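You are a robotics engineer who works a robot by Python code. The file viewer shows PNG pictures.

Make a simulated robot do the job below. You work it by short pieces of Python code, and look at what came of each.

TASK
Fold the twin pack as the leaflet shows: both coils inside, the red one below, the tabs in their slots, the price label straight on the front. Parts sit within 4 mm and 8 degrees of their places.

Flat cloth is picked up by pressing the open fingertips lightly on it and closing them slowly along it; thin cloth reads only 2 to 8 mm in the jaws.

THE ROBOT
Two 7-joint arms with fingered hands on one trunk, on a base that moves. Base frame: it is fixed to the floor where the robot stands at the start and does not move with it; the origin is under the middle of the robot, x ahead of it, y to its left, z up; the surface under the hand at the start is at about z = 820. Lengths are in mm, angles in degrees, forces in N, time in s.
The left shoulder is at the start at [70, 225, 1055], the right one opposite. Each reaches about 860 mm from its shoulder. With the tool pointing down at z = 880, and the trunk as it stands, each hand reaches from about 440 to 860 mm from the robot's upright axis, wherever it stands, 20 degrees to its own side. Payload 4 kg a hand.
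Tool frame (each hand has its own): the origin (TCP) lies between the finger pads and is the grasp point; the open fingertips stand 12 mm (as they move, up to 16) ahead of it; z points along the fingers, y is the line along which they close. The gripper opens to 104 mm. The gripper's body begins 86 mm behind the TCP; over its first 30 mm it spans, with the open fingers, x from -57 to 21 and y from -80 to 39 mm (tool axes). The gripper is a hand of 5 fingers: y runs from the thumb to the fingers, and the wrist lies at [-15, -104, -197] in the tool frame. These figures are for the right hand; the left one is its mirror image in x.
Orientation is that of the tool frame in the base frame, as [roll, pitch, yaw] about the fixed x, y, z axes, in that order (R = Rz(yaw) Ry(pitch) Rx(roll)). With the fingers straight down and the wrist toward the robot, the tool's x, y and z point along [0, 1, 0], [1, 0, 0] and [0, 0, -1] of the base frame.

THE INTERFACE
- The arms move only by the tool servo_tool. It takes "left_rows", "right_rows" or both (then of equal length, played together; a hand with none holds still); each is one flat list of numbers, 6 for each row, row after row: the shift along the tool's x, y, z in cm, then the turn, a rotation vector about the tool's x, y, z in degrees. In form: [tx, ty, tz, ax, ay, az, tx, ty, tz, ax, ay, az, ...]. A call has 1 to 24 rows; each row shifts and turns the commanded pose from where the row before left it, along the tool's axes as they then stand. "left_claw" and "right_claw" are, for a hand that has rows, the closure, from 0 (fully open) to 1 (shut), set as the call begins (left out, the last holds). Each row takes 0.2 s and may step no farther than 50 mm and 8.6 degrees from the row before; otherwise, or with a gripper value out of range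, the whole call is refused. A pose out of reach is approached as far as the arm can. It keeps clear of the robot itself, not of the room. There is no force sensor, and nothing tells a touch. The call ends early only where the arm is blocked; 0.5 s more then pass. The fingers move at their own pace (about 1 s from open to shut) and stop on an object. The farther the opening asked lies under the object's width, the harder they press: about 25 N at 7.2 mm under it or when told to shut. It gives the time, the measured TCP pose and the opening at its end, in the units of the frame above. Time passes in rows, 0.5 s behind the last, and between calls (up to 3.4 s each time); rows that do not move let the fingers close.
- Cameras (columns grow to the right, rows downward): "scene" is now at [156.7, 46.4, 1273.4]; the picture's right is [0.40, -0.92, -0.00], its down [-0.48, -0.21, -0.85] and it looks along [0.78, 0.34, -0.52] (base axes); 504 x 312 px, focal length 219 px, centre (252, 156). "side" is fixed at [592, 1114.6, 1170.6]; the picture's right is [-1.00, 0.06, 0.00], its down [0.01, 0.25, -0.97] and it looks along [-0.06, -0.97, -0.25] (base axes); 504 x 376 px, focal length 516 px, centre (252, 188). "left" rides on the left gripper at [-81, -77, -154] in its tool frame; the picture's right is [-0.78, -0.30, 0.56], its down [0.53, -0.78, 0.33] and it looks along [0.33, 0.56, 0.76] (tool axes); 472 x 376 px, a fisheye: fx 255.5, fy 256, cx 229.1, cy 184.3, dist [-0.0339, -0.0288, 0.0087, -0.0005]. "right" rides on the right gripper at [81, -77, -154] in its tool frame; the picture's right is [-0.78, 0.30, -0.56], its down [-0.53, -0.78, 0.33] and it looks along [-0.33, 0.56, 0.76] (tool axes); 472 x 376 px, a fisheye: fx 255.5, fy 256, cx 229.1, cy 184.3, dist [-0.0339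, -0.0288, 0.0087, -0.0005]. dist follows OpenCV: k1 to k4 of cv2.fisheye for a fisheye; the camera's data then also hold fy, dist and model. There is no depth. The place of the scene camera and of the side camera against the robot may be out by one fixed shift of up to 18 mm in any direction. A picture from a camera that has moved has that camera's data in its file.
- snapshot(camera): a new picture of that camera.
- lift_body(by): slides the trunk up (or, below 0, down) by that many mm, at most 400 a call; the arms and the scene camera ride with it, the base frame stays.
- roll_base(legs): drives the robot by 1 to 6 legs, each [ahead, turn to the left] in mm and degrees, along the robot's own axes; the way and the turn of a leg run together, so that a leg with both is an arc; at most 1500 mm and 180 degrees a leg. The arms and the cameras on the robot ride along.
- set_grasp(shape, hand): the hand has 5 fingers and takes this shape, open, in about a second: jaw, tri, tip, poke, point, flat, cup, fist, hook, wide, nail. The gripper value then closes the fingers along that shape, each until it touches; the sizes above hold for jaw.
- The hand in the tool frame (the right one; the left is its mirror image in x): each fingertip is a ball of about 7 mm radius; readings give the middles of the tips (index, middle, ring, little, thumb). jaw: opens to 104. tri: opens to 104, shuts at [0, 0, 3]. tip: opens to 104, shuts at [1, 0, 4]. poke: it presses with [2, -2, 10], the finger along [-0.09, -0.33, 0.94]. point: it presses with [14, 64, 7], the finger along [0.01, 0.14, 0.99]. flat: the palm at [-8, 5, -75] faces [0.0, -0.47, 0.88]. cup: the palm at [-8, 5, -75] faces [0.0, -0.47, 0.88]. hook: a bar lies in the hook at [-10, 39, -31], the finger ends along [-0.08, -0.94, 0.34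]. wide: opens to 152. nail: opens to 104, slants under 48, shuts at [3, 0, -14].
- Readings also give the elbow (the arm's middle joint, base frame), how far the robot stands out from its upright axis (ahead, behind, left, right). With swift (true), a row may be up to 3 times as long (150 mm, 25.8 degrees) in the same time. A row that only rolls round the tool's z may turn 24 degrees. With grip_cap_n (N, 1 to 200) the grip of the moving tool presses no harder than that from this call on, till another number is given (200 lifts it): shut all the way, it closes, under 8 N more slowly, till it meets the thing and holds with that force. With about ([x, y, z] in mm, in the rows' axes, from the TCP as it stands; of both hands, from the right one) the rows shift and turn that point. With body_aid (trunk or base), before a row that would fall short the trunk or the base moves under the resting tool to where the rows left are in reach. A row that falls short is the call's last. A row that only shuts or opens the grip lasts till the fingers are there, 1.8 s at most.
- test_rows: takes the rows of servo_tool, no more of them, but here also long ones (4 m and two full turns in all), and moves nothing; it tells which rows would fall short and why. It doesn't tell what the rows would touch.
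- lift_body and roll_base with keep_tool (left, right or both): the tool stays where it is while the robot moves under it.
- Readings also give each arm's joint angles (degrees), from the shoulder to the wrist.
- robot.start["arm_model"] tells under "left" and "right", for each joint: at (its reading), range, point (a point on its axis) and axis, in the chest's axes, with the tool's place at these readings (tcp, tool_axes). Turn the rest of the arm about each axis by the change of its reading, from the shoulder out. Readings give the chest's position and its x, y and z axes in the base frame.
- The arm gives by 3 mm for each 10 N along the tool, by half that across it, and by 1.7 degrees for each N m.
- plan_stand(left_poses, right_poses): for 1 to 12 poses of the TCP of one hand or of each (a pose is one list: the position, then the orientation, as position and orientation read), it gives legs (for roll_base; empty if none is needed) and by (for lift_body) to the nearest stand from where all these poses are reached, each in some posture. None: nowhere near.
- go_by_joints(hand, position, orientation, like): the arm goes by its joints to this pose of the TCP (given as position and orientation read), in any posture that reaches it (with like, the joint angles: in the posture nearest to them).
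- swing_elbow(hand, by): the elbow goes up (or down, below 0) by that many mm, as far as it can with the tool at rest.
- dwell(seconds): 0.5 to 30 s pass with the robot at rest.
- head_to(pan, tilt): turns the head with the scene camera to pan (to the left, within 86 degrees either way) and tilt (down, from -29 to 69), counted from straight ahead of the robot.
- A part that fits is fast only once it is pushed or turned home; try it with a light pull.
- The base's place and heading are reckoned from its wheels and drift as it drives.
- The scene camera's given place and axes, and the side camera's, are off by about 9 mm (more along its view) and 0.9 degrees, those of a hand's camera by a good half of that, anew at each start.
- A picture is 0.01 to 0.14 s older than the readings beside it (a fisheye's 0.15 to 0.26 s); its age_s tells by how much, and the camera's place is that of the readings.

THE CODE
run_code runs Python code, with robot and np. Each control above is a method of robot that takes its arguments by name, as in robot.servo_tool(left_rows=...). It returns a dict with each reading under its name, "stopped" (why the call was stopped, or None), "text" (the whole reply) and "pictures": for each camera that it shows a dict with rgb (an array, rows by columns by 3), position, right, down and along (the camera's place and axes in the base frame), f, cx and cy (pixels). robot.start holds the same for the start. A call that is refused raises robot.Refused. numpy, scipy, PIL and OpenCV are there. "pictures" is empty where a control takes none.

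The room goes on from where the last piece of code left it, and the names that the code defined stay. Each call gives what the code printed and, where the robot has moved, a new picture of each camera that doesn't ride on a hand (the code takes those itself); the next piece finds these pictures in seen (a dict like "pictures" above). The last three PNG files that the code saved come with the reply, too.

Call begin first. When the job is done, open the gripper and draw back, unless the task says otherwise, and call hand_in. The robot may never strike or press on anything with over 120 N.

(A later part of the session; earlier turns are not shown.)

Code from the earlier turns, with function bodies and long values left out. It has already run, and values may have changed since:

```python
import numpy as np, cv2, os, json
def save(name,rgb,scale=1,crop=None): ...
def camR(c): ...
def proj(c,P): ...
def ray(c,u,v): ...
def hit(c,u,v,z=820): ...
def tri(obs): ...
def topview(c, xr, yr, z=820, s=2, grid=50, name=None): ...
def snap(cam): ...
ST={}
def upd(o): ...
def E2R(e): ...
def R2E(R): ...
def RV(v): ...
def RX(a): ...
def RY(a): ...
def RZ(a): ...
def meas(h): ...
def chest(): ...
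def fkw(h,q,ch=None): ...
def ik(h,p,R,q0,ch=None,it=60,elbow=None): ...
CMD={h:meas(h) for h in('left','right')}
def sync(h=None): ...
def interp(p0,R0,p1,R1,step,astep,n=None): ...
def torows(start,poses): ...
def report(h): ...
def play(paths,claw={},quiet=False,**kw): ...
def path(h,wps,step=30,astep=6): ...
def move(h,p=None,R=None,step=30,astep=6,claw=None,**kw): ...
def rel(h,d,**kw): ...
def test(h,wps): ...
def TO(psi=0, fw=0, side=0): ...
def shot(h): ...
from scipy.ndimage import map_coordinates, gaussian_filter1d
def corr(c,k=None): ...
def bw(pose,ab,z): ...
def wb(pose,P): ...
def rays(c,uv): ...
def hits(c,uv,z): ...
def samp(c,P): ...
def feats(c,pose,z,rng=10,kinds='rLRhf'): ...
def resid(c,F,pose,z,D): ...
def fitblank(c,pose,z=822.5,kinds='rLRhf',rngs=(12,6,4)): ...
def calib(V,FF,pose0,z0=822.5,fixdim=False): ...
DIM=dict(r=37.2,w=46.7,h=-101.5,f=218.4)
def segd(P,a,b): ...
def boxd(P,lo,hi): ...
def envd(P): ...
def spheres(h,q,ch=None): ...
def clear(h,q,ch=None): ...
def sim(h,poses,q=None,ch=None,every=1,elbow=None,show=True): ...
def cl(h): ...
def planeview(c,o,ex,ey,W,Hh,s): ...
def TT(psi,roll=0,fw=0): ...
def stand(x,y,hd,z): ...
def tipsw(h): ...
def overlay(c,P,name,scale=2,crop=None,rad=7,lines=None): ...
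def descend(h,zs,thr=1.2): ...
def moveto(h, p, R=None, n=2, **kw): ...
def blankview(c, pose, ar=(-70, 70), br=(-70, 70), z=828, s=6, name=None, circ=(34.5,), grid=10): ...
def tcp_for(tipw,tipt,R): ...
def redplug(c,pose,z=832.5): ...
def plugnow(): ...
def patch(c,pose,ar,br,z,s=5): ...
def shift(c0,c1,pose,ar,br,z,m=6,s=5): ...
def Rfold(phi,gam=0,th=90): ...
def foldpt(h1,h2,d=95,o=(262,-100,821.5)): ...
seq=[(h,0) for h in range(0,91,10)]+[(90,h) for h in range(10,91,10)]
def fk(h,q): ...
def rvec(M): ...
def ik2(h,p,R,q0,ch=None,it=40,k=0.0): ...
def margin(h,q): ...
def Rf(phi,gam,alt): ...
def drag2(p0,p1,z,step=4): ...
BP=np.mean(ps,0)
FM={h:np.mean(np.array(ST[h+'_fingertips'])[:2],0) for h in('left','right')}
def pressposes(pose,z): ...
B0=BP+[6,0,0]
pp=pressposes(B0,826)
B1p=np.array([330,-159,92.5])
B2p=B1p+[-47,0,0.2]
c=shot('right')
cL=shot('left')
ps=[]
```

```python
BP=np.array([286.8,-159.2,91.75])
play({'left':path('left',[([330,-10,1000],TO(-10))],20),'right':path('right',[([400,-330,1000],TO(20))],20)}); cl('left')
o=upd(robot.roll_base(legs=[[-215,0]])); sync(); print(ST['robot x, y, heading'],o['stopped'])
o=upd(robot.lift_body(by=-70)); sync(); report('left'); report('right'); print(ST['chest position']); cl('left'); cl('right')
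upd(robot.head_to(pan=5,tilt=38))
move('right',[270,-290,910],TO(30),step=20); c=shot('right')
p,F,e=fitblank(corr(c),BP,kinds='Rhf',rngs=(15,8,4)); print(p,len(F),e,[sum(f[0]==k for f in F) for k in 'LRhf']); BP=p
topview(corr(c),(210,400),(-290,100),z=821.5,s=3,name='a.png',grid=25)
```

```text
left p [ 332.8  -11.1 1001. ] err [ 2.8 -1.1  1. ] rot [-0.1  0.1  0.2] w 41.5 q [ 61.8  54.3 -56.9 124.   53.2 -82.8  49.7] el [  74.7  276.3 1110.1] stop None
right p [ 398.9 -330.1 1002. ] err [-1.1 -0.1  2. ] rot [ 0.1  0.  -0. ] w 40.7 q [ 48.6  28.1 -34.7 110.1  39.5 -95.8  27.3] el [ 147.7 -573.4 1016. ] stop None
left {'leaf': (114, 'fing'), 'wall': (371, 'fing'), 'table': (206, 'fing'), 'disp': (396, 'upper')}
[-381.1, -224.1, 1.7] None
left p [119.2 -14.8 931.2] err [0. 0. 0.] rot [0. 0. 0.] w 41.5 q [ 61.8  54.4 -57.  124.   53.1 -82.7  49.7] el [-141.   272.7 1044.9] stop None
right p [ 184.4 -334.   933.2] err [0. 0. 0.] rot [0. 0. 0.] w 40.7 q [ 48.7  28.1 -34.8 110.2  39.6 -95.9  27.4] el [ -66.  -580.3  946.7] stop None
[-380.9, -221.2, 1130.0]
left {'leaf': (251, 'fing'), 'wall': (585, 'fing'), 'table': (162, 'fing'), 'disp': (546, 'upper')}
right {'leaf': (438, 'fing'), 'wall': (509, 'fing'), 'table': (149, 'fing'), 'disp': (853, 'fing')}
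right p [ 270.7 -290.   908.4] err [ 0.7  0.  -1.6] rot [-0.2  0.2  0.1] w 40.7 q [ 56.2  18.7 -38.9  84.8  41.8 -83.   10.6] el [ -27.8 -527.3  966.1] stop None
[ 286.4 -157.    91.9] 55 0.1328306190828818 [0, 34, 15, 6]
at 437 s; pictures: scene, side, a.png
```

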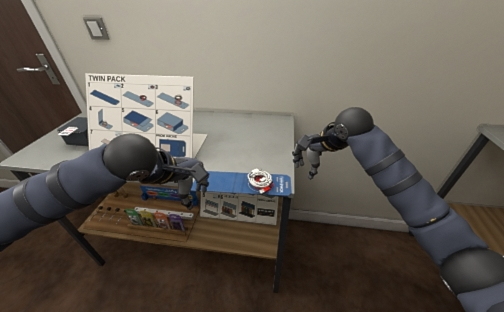

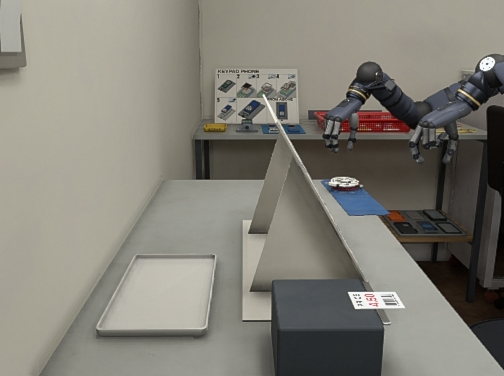

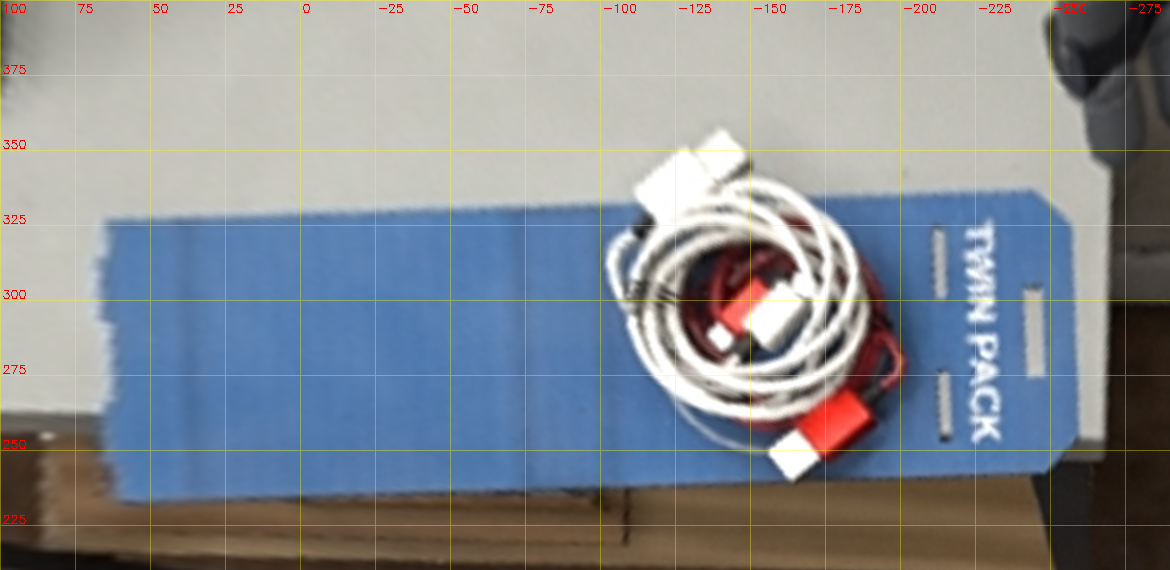

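```python
A1=53.75; LW=28.25; LC=110.5; Z0=821.7
def bdir(pose): 
    t=np.radians(pose[2]); return np.array([np.cos(t),np.sin(t),0]),np.array([-np.sin(t),np.cos(t),0]),np.array([0,0,1.])
def cpt(h1,h2,d,b,pose=None):
    pose=BP if pose is None else pose; ea,eb,ez=bdir(pose); a1,a2=np.radians(h1),np.radians(h1+h2)
    return bw(pose,[A1,b],Z0)+ea*(LW*np.cos(a1)+d*np.cos(a2))+ez*(LW*np.sin(a1)+d*np.sin(a2))
def cR(phi,gam=0,pose=None):
    pose=BP if pose is None else pose; ea,eb,ez=bdir(pose); f=np.radians(phi)
    u=ea*np.cos(f)+ez*np.sin(f); n=-ea*np.sin(f)+ez*np.cos(f); z=-eb*np.cos(np.radians(gam))-u*np.sin(np.radians(gam))
    return np.array([np.cross(n,z),n,z]).T
PD,PB=88,37.5
def pinch(h1,h2,dphi=0): return cpt(h1,h2,PD,PB),cR(h1+h2+dphi)
p0,R0_=pinch(0,0); print(p0,R2E(R0_))
qa,e=ik2('left',p0,R0_,[14,21,-29,69,43,56,-20],k=10); print(qa,e)
pb=p0+[-150,0,50]; qb,e=ik2('left',pb,R0_,qa,k=10); print(qb,e)
qc=np.array(ST['left_joint angles'])
for t in np.linspace(0,1,9):
    q=qc+(qb-qc)*t; print(fkw('left',q)[0],clear('left',q)['table'])
qq=qa
for s_ in seq:
    qq,e=ik2('left',*pinch(*s_),qq,k=10); print(s_,qq,round(e,1),clear('left',qq)['table'],fkw('left',qq)[2][3])
```

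```text
[243.3  11.7 821.7] [90.   0.  91.9]
[ 12.9  18.3 -29.8  68.9  42.1  57.3 -22.8] 0.0037274803181787364
[-14.5  27.1 -23.5 105.   45.7  53.5 -34.9] 0.0002926313345546003
[118.6 -15.1 930.6] (161, 'fing')
[132.1 -75.7 911.8] (142, 'fing')
[ 141.3 -124.2  905.1] (139, 'fing')
[ 149.3 -154.7  907.1] (145, 'fing')
[ 156.5 -162.9  912.4] (152, 'thumb')
[ 160.6 -147.1  914.7] (146, 'thumb')
[ 156.2 -109.   909.2] (146, 'thumb')
[135.9 -53.4 894.2] (161, 'thumb')
[ 93.3  11.7 871.7] (199, 'thumb')
(0, 0) [ 12.9  18.3 -29.8  68.9  42.1  57.3 -22.8] 0.0 (50, 'thumb') [-233.4  102.7  826.3]
(10, 0) [ 12.3  22.2 -29.8  74.8  39.7  51.5 -29. ] 0.0 (49, 'thumb') [-238.9  123.9  832.4]
(20, 0) [ 12.   25.7 -29.7  80.6  37.4  45.  -35. ] 0.0 (50, 'thumb') [-242.6  142.6  839.5]
(30, 0) [ 12.1  28.8 -29.5  86.2  35.2  37.6 -40.7] 0.0 (53, 'thumb') [-244.1  158.4  847.1]
(40, 0) [ 12.7  31.2 -29.5  91.4  32.9  29.6 -46. ] 0.0 (62, 'thumb') [-243.1  170.9  854.5]
(50, 0) [ 13.9  33.  -29.7  96.2  30.5  20.9 -50.9] 0.0 (73, 'thumb') [-239.1  179.9  861.1]
(60, 0) [ 15.7  34.1 -30.5 100.4  27.7  11.7 -55.2] 0.0 (85, 'thumb') [-231.8  185.4  867.1]
(70, 0) [ 18.3  34.7 -32.1 104.   24.6   2.3 -59. ] 0.0 (96, 'thumb') [-220.8  188.1  872.8]
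(80, 0) [ 21.7  34.8 -34.9 106.8  21.5  -7.2 -62.3] 0.0 (105, 'thumb') [-205.9  188.4  879.1]
(90, 0) [ 25.9  34.4 -38.8 108.8  18.5 -16.6 -65.5] 0.0 (112, 'thumb') [-187.7  186.3  886.4]
(90, 10) [ 30.6  34.3 -43.5 110.   16.6 -25.3 -68.8] 0.0 (108, 'fing') [-168.5  185.3  896.9]
(90, 20) [ 35.3  33.3 -48.4 110.5  15.1 -34.  -72.5] 0.0 (97, 'fing') [-148.5  180.3  906.9]
(90, 30) [ 39.7  31.6 -53.2 110.2  13.8 -42.3 -76.6] 0.0 (84, 'fing') [-128.9  171.3  915.9]
(90, 40) [ 43.6  29.2 -57.9 109.   12.5 -50.2 -80.8] 0.0 (69, 'fing') [-110.6  158.9  923.7]
(90, 50) [ 47.6  26.7 -63.1 107.2  11.1 -57.4 -84.3] 0.0 (55, 'fing') [-92.7 145.7 933.3]
(90, 60) [ 51.2  24.  -68.4 104.7   9.9 -63.9 -87.6] 0.0 (42, 'fing') [-76.4 130.9 942.8]
(90, 70) [ 54.3  21.1 -73.7 101.6   9.  -69.8 -90.8] 0.0 (33, 'fing') [-62.2 115.1 951.9]
(90, 80) [ 57.   18.1 -79.   98.    8.3 -75.1 -94. ] 0.0 (29, 'fing') [-50.3  98.5 960.1]
(90, 90) [ 59.1  15.1 -83.9  94.    7.8 -79.7 -97.3] 0.0 (29, 'fing') [-41.1  81.7 966.5]
at 437 s; pictures: none, as the robot has not moved
```

```python
def gj(h,p,R,like):
    o=upd(robot.go_by_joints(hand=h,position=[float(x) for x in p],orientation=[float(x) for x in R2E(R)],like=[float(x) for x in like]))
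    CMD[h]=(np.array(p,float),R); report(h)
gj('left',pb,R0_,qb)
move('left',p0+[-70,0,0],step=15,claw=0.7)
test('left',[pinch(*s_) for s_ in seq])
c=shot('left'); ea,eb,ez=bdir(BP)
def outline(h1=0,h2=0,h3=0,pose=None):
    pose=BP if pose is None else pose; ea,eb,ez=bdir(pose); a3=np.radians(h1+h2+h3); L=[]
    side=lambda b:[bw(pose,[-89,b],Z0),bw(pose,[A1,b],Z0),cpt(h1,h2,0,b,pose),cpt(h1,h2,LC,b,pose),cpt(h1,h2,LC,b,pose)+26*(ea*np.cos(a3)+ez*np.sin(a3))]
    s1,s2=side(46.7),side(-46.7)
    return [s1,s2]+[[x,y] for x,y in zip(s1[1:],s2[1:])]
overlay(c,tipsw('left')[[0,1,4]],'a.png',2,lines=outline())
```

```text
Traceback (most recent call last):
  File "code71", line 5, in <module>
    gj('left',pb,R0_,qb)
    ~~^^^^^^^^^^^^^^^^^^
  File "code71", line 3, in gj
    o=upd(robot.go_by_joints(hand=h,position=[float(x) for x in p],orientation=[float(x) for x in R2E(R)],like=[float(x) for x in like]))
          ~~~~~~~~~~~~~~~~~~^^^^^^^^^^^^^^^^^^^^^^^^^^^^^^^^^^^^^^^^^^^^^^^^^^^^^^^^^^^^^^^^^^^^^^^^^^^^^^^^^^^^^^^^^^^^^^^^^^^^^^^^^^^^
Refused: it found no way there; nothing moved
at 437 s; pictures: scene, side
```

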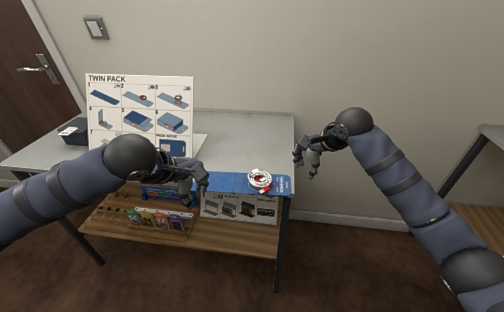

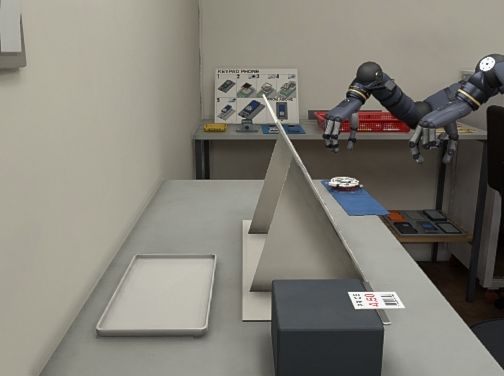

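```python
off=np.array([-110,0,30.])
wps=[(pinch(90,30)[0]+off,pinch(90,30)[1])]+[(pinch(*s_)[0]+off,pinch(*s_)[1]) for s_ in [(90,0),(60,0),(30,0),(0,0)]]
for i in range(len(wps)): sim('left',path('left',wps[:i+1]))
test('left',wps)
```

```text
left q [  77.6   45.  -101.8  133.7   -5.2  -57.   -26. ] ikerr 0.0 elbow [ -84.7  233.1 1073.8] {'leaf': (256, 'fing'), 'wall': (585, 'fing'), 'table': (164, 'fing'), 'disp': (521, 'upper')}
left q [ 57.2  58.6 -87.1 132.7 -38.2 -38.8  10.8] ikerr 0.0 elbow [-167.8  282.2 1029.3] {'leaf': (256, 'fing'), 'wall': (585, 'fing'), 'table': (164, 'fing'), 'disp': (521, 'upper')}
left q [ 35.5  63.4 -73.8 124.1 -85.4 -42.5  70.7] ikerr 0.0 elbow [-227.3  295.4  999.9] {'leaf': (256, 'fing'), 'wall': (585, 'fing'), 'table': (164, 'fing'), 'disp': (521, 'upper')}
left q [  27.8   57.9  -74.9  110.5 -100.6  -65.5  106.5] ikerr 0.0 elbow [-232.8  277.9  963.7] {'leaf': (256, 'fing'), 'wall': (585, 'fing'), 'table': (164, 'fing'), 'disp': (521, 'upper')}
left q [ 22.1  45.6 -74.   95.6 -99.9 -83.9 132. ] ikerr 0.0 elbow [-228.2  230.9  906.1] {'leaf': (256, 'fing'), 'wall': (585, 'fing'), 'table': (159, 'thumb'), 'disp': (521, 'upper')}
every row is in reach
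left fingertips at the last pose, as now bent (base frame): [[137.0, 2.0, 879.0], [136.0, 19.0, 879.0], [76.0, 34.0, 844.0], [69.0, 45.0, 843.0], [135.0, 11.0, 822.0]]
at 437 s; pictures: scene, side
```

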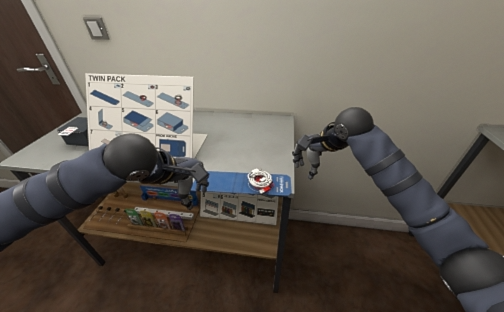

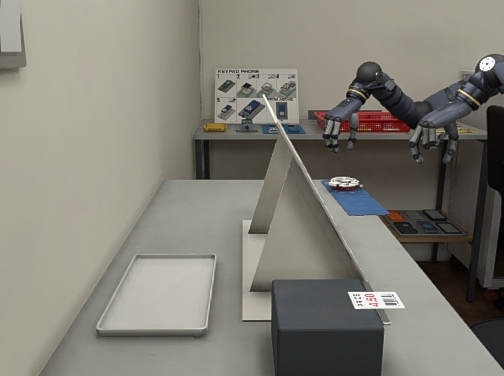

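```python
play({'left':path('left',wps,25,6)},{'left':0.7})
move('left',p0+[-70,0,0],step=15)
P=[pinch(*s_) for s_ in seq]
test('left',P)
sim('left',path('left',P[:1])); sim('left',path('left',P[:10])); sim('left',path('left',P))
c=shot('left')
def outline(h1=0,h2=0,h3=0,pose=None):
    pose=BP if pose is None else pose; ea,eb,ez=bdir(pose); a3=np.radians(h1+h2+h3); L=[]
    side=lambda b:[bw(pose,[-89,b],Z0),bw(pose,[A1,b],Z0),cpt(h1,h2,0,b,pose),cpt(h1,h2,LC,b,pose),cpt(h1,h2,LC,b,pose)+26*(ea*np.cos(a3)+ez*np.sin(a3))]
    s1,s2=side(46.7),side(-46.7)
    return [s1,s2]+[[x,y] for x,y in zip(s1[1:],s2[1:])]
overlay(c,tipsw('left')[[0,1,4]],'a.png',2,lines=outline())
```

```text
left p [134.   10.8 849.9] err [ 0.7 -0.9 -1.8] rot [-0.2 -0.4  0.1] w 31.5 q [ 23.6  45.5 -76.3  95.1 -99.2 -85.6 132.1] el [-223.7  233.9  906.8] stop None
left p [172.2  10.6 821.6] err [-1.1 -1.1 -0.1] rot [-0.  -0.   0.1] w 31.5 q [ 26.2  39.4 -75.8  82.7 -99.1 -83.9 138.3] el [-200.1  204.1  893.3] stop None
every row is in reach
left fingertips at the last pose, as now bent (base frame): [[253.0, -184.0, 826.0], [253.0, -201.0, 826.0], [195.0, -220.0, 856.0], [188.0, -231.0, 857.0], [252.0, -193.0, 872.0]]
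left q [ 33.1  32.5 -74.9  68.7 -97.9 -79.1 145. ] ikerr 0.0 elbow [-161.5  172.   892. ] {'leaf': (173, 'fing'), 'wall': (563, 'fing'), 'table': (50, 'thumb'), 'disp': (515, 'fing')}
left q [ 61.4  48.5 -86.8 108.7 -46.3 -27.2  24.8] ikerr 0.0 elbow [-120.5  246.5 1020.2] {'leaf': (173, 'fing'), 'wall': (552, 'fing'), 'table': (49, 'thumb'), 'disp': (515, 'fing')}
left q [ 100.2   -0.5 -136.1   94.    35.7  -61.5  -51.8] ikerr 0.0 elbow [   9.5   -0.1 1175.3] {'leaf': (173, 'fing'), 'wall': (548, 'fing'), 'table': (29, 'fing'), 'disp': (515, 'fing')}
at 448 s; pictures: scene, side, a.png
```

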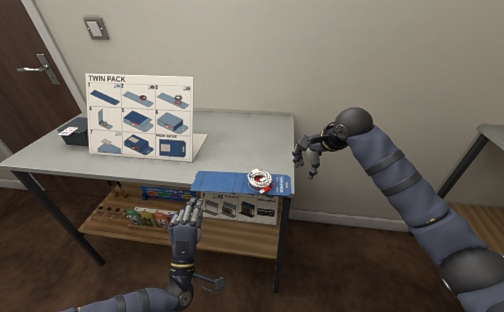

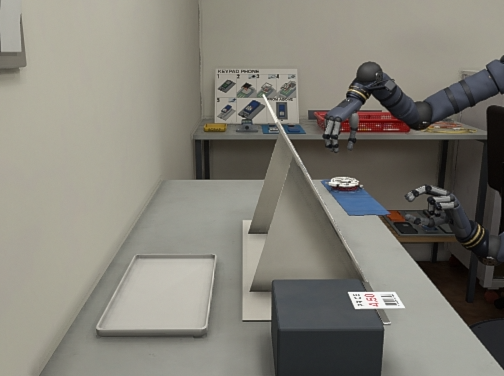

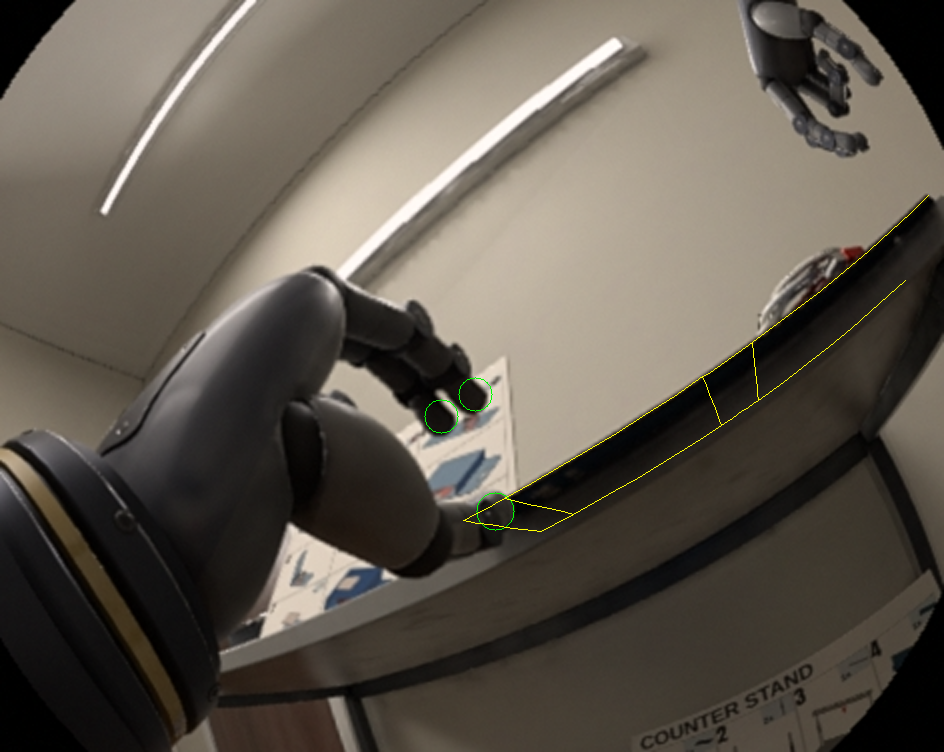

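```python
Rh=TO(72,1); Ph=bw(BP,[-79,-10],850)
def handgap(qL,qR):
    A=spheres('left',qL); B=spheres('right',qR)
    return min((round(np.linalg.norm(a[0]-b[0])-a[1]-b[1]),a[2],b[2]) for a in A for b in B)
qR=sim('right',path('right',[(Ph+[0,0,30],Rh),(Ph-[0,0,16],Rh)]))
q=None
for i in range(0,len(P),2):
    q=sim('left',P[max(0,i-1):i+1],q=q,show=False); print(seq[i],handgap(q,qR))
move('right',Ph+[0,0,30],Rh,step=20,claw=0.85); moveto('right',Ph,step=10); print(wb(BP,tipsw('right')[[0,1,4]]))
descend('right',CMD['right'][0][2]-np.array([8,12,14,16,18,20]),thr=3.5)
cR0=shot('right'); save('a.png',cR0['rgb'],2)
```

```text
right q [ 62.3   7.5 -40.2  48.5  66.6 -73.6 -48.2] ikerr 0.0 elbow [  -3.6 -464.1  991.6] {'leaf': (270, 'fing'), 'wall': (417, 'fing'), 'table': (40, 'fing'), 'disp': (705, 'fing')}
(0, 0) (208, 'fing', 'fing')
(20, 0) (188, 'fing', 'fing')
(40, 0) (163, 'fing', 'fing')
(60, 0) (137, 'fing', 'fing')
(80, 0) (104, 'fing', 'palm')
(90, 10) (70, 'fing', 'cam')
(90, 30) (58, 'fing', 'cam')
(90, 50) (58, 'palm', 'cam')
(90, 70) (60, 'palm', 'cam')
(90, 90) (70, 'palm', 'cam')
right p [ 299.6 -235.1  878.2] err [ 0.6  0.5 -1.8] rot [ 0.  -0.2  0.2] w 13.1 q [ 65.2   8.  -39.   51.5  66.5 -77.9 -44.8] el [   1.7 -468.1 1006.5] stop None
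right p [ 299.4 -234.   850.1] err [ 1.   0.  -0.2] rot [ 0.  -0.2 -0.1] w 13.1 q [ 62.8   7.6 -39.2  50.2  65.8 -75.3 -46.7] el [  -3.1 -465.4  994.7] stop None
[[-59.9  -6.2]
 [-66.2 -24. ]
 [-92.2  -4.9]]
842.32 [ 299.1 -234.4  840.9] [ 0.7 -0.4 -1.4]
838.32 [ 298.7 -233.8  837.1] [ 0.3  0.2 -1.2]
836.32 [ 298.2 -234.5  836.2] [-0.2 -0.5 -0.1]
834.32 [ 299.6 -234.   834.6] [1.2 0.  0.3]
832.32 [ 298.1 -233.   834.7] [-0.3  1.   2.4]
830.32 [ 298.  -232.8  834.5] [-0.4  1.2  4.2]
at 457 s; pictures: scene, side, a.png
```

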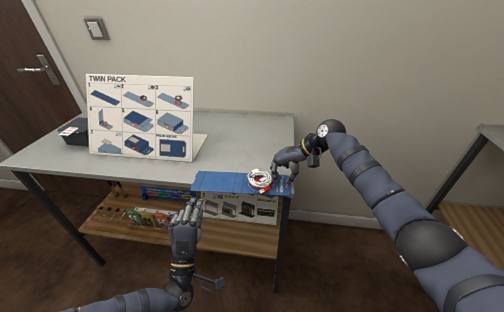

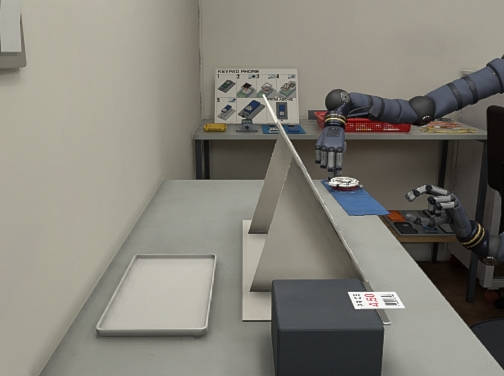

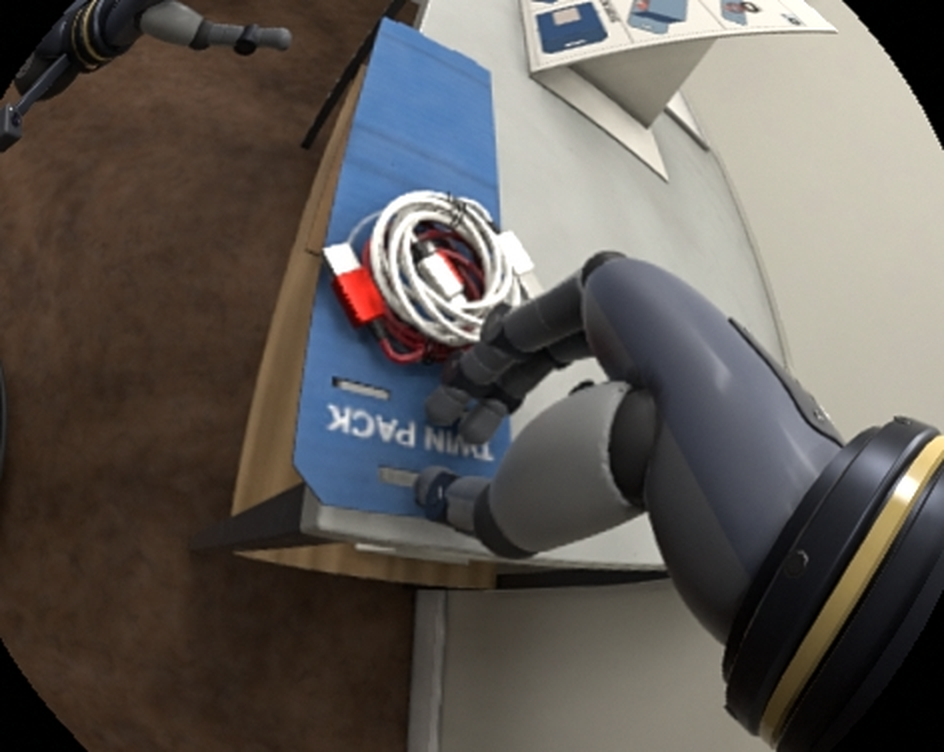

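```python
move('left',p0+[-20,0,0],step=10); moveto('left',p0,step=4); print(wb(BP,tipsw('left')[[0,1,4]]),tipsw('left')[[0,1,4],2])
move('left',claw=0.88,grip_cap_n=10); move('left'); print(ST['left_fingertips'])
def fork(h1,h2,o=5.5):
    p,R=pinch(h1,h2); return p+R[:,1]*o,R
play({'left':path('left',[fork(h,0) for h in range(0,36,2)],5,2.5)})
def look(h1,h2,h3=0):
    cL=shot('left'); cR_=shot('right')
    overlay(cL,tipsw('left')[[0,1,4]],'a.png',2,lines=outline(h1,h2,h3)); overlay(cR_,tipsw('left')[[0,1,4]],'b.png',2,lines=outline(h1,h2,h3)); return cL,cR_
look(35,0);
```

```text
left p [221.6   9.9 820.1] err [-1.7 -1.8 -1.6] rot [-0.1 -0.   0.3] w 31.5 q [ 30.8  34.4 -74.6  72.9 -98.4 -80.3 142.9] el [-175.2  183.2  889.2] stop None
left p [244.1  12.1 820.9] err [-0.5  0.3 -2.2] rot [-0.1 -0.   0.2] w 31.5 q [ 32.8  32.3 -74.2  68.6 -98.2 -78.8 145. ] el [-162.6  173.8  893.6] stop None
[[161.4  32.2]
 [178.7  32.7]
 [170.5  33.9]] [844.3 844.3 797.1]
left p [242.8  12.3 822.3] err [-1.8  0.5 -0.8] rot [-0.1 -0.   0.2] w 14.5 q [ 32.8  32.4 -74.2  68.6 -98.2 -78.8 145. ] el [-162.6  173.8  893.6] stop None
left p [243.1  11.9 822.2] err [-1.5  0.1 -0.9] rot [-0.1 -0.   0.2] w 13.8 q [ 32.8  32.4 -74.2  68.7 -98.2 -78.8 145. ] el [-162.6  173.8  893.6] stop None
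[[-8.2, 13.2, 4.5], [10.0, 12.7, 4.3], [25.4, -6.7, -55.1], [36.0, -8.1, -60.8], [0.0, -14.3, 3.0]]
left p [242.1 -10.7 890.7] err [-1.9  0.6 -0.6] rot [-0.2 -0.2  0.3] w 13.3 q [  40.4   46.3  -78.    89.1 -100.3  -59.2  114. ] el [-165.4  233.1  949. ] stop None
at 469 s; pictures: scene, side, a.png, b.png
```

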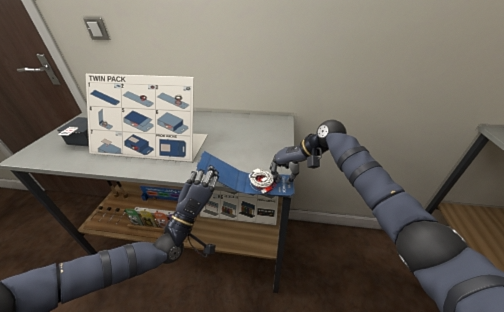

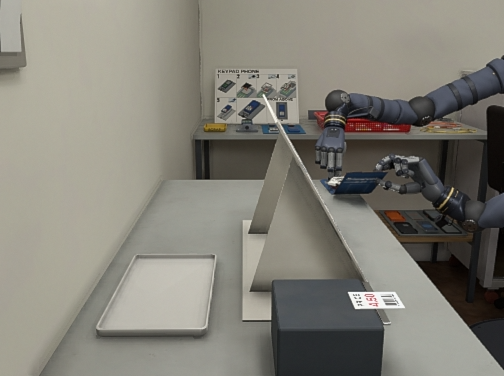

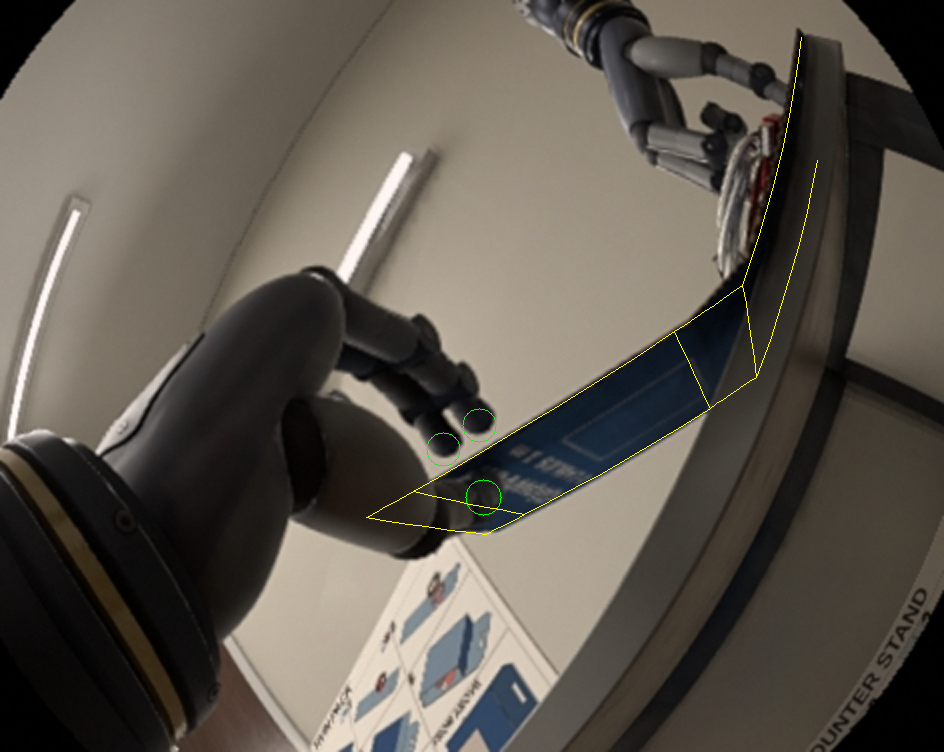

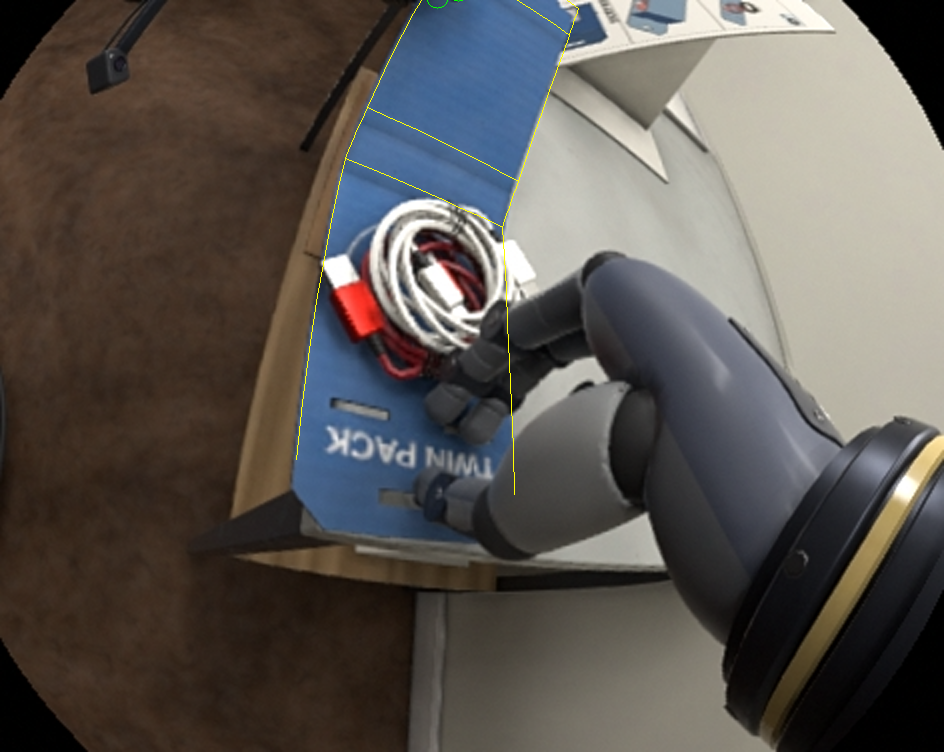

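```python
report('right'); print(ST['right_fingertips'])
cL=shot('left'); cR1=shot('right')
def bright(im,g=0.6): return (255*(np.asarray(im)/255.)**g).astype(np.uint8)
save('a.png',bright(cL['rgb'],0.55),5,(290,0,472,230))
save('b.png',np.hstack([cR0['rgb'][40:300,130:300],cR1['rgb'][40:300,130:300]]),4)
save('c.png',snap('side')['rgb'],10,(305,140,425,215))
```

```text
right p [ 297.8 -234.7  833. ] err [-0.6 -0.7  2.7] rot [ 0.2 -0.3  0. ] w 17.1 q [ 61.6   7.2 -39.2  49.   65.7 -73.6 -48.2] el [  -4.8 -463.1  989.4] stop None
[[9.2, 14.4, 4.1], [-8.8, 15.6, 4.2], [-25.2, -7.8, -55.1], [-36.0, -7.9, -61.7], [0.4, -16.0, 3.0]]
at 470 s; pictures: scene, side, a.png, b.png, c.png
```

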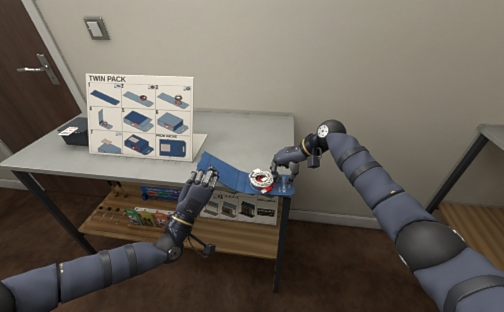

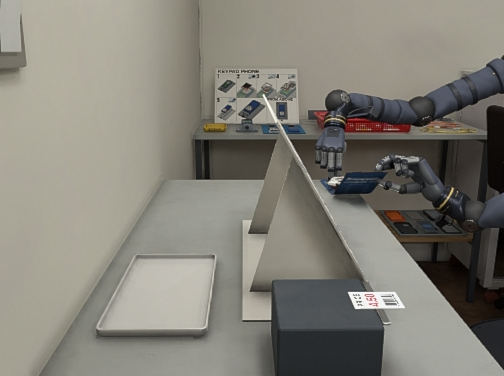

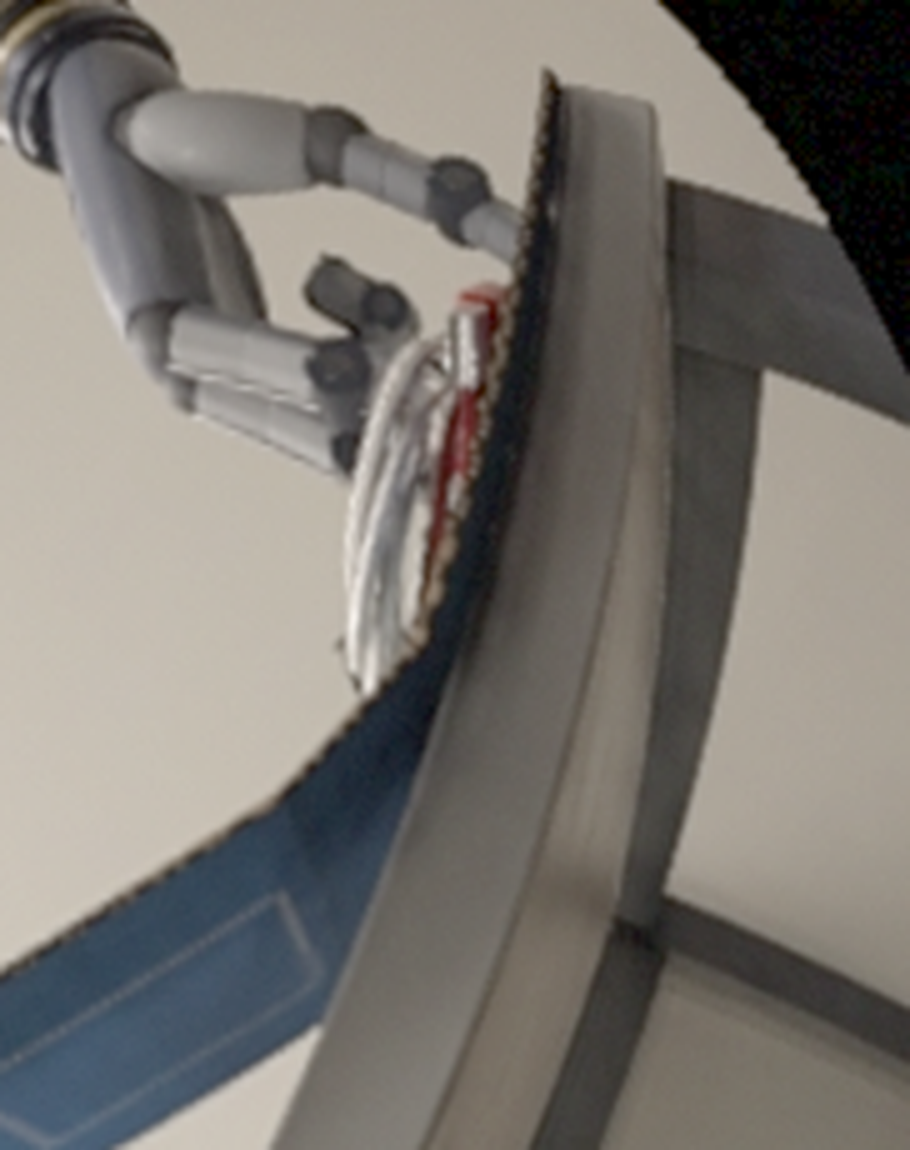

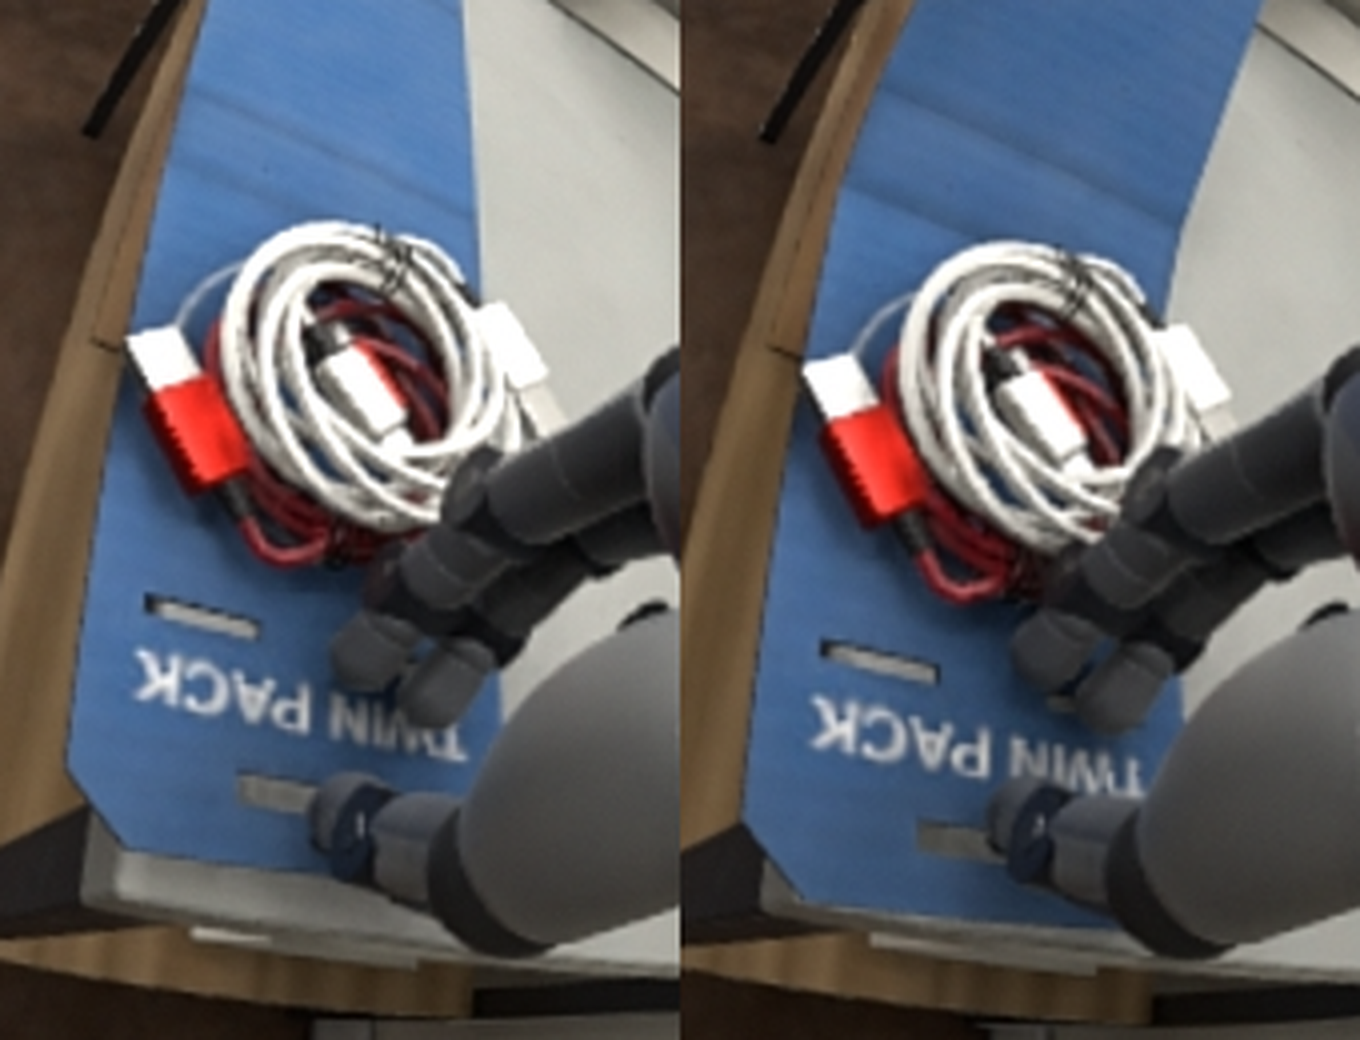

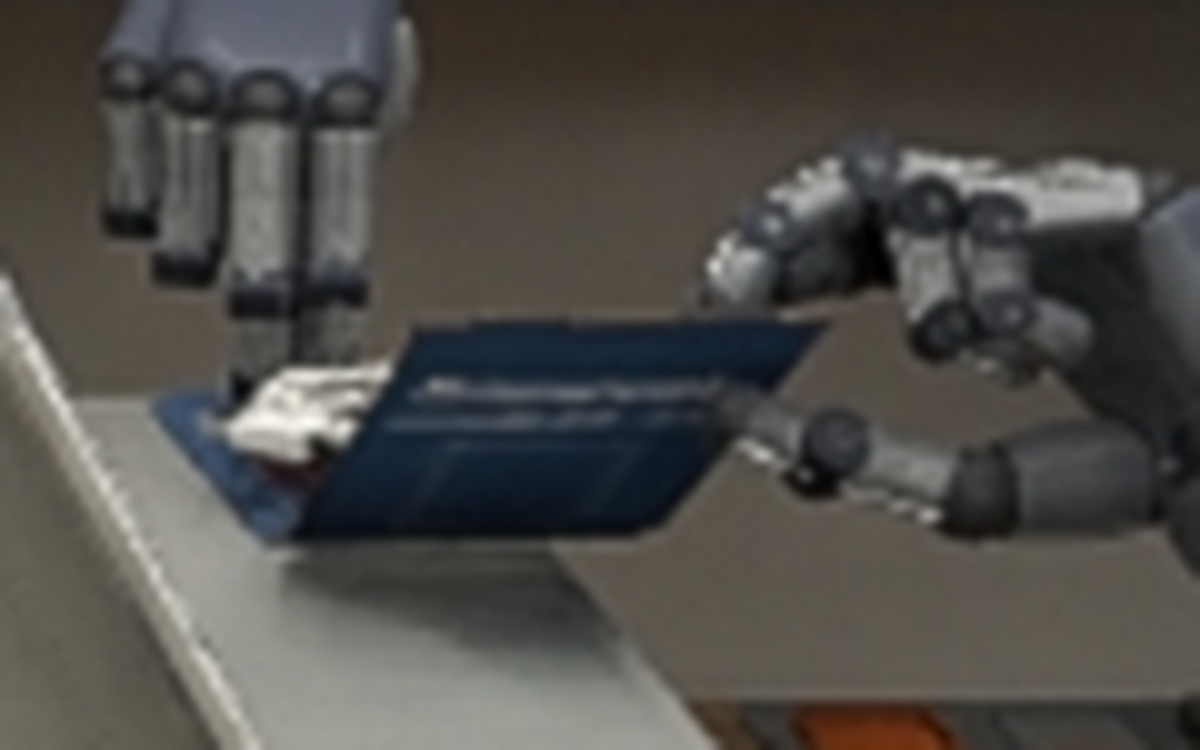

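```python
def feats(c,pose,z,rng=10,kinds='rLRhf'):
    out=[]; t=np.arange(-rng,rng+.01,0.25); S=[]
    top=215 if 'f' in kinds else 50
    for a in np.arange(-85,top,4.):
        if 'L' in kinds: S.append(('L',np.array([a,DIM['w']]),np.array([0,1.])))
        if 'R' in kinds: S.append(('R',np.array([a,-DIM['w']]),np.array([0,-1.])))
    if 'h' in kinds: S+=[('h',np.array([DIM['h'],b]),np.array([-1.,0])) for b in np.arange(-30,31,3.)]
    if 'f' in kinds: S+=[('f',np.array([DIM['f'],b]),np.array([1.,0])) for b in [-42,-6,-3,0,3,6,42]]
    for k,p,n in S:
        v,uv=samp(c,bw(pose,p+t[:,None]*n,z))
        if v.sum(-1).min()<30: continue
        blue=v[:,2]-v[:,0]; g=-np.gradient(gaussian_filter1d(blue,3)); i=np.argmax(g)
        if i<10 or i>len(g)-11 or blue[max(0,i-14):i-8].mean()<45 or blue[i+9:i+16].mean()>4: continue
        if k!='L' and v[i+9:i+16].mean()<100: continue
        w=np.clip(g-g[i]/2,0,None); w[abs(t-t[i])>3]=0; s=(w*t).sum()/w.sum()
        out.append((k,proj(c,bw(pose,p+s*n,z))))
    return out
def refit(c,p0=None,kinds='LRh',rngs=(10,6,4)):
    p,F,e=fitblank(corr(c),BP if p0 is None else p0,kinds=kinds,rngs=rngs); print('blank',p,round(e,2),[sum(f[0]==k for f in F) for k in 'LRhf']); return p
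pa=refit(cR0); pb_=refit(cR1,BP+[0,-7,0])
BPold=BP.copy(); BP=BP+(pb_-pa); print(BP)
play({'left':path('left',[fork(h,0) for h in range(34,9,-2)],5,2.5)})
look(10,0);
save('c.png',snap('side')['rgb'],10,(305,140,425,215))
```

```text
blank [ 285.9 -158.2   92. ] 0.11 [28, 2, 8, 0]
blank [282.1 -46.6  91.7] 0.35 [26, 3, 0, 0]
[282.6 -45.4  91.7]
left p [239.  119.5 846.9] err [-1.3 -1.3 -0.4] rot [-0.1 -0.2 -0.2] w 11.9 q [  35.3   47.1  -76.    70.5 -101.1  -75.8  150.8] el [-185.3  239.4  938.2] stop None
at 479 s; pictures: scene, side, a.png, b.png, c.png
```

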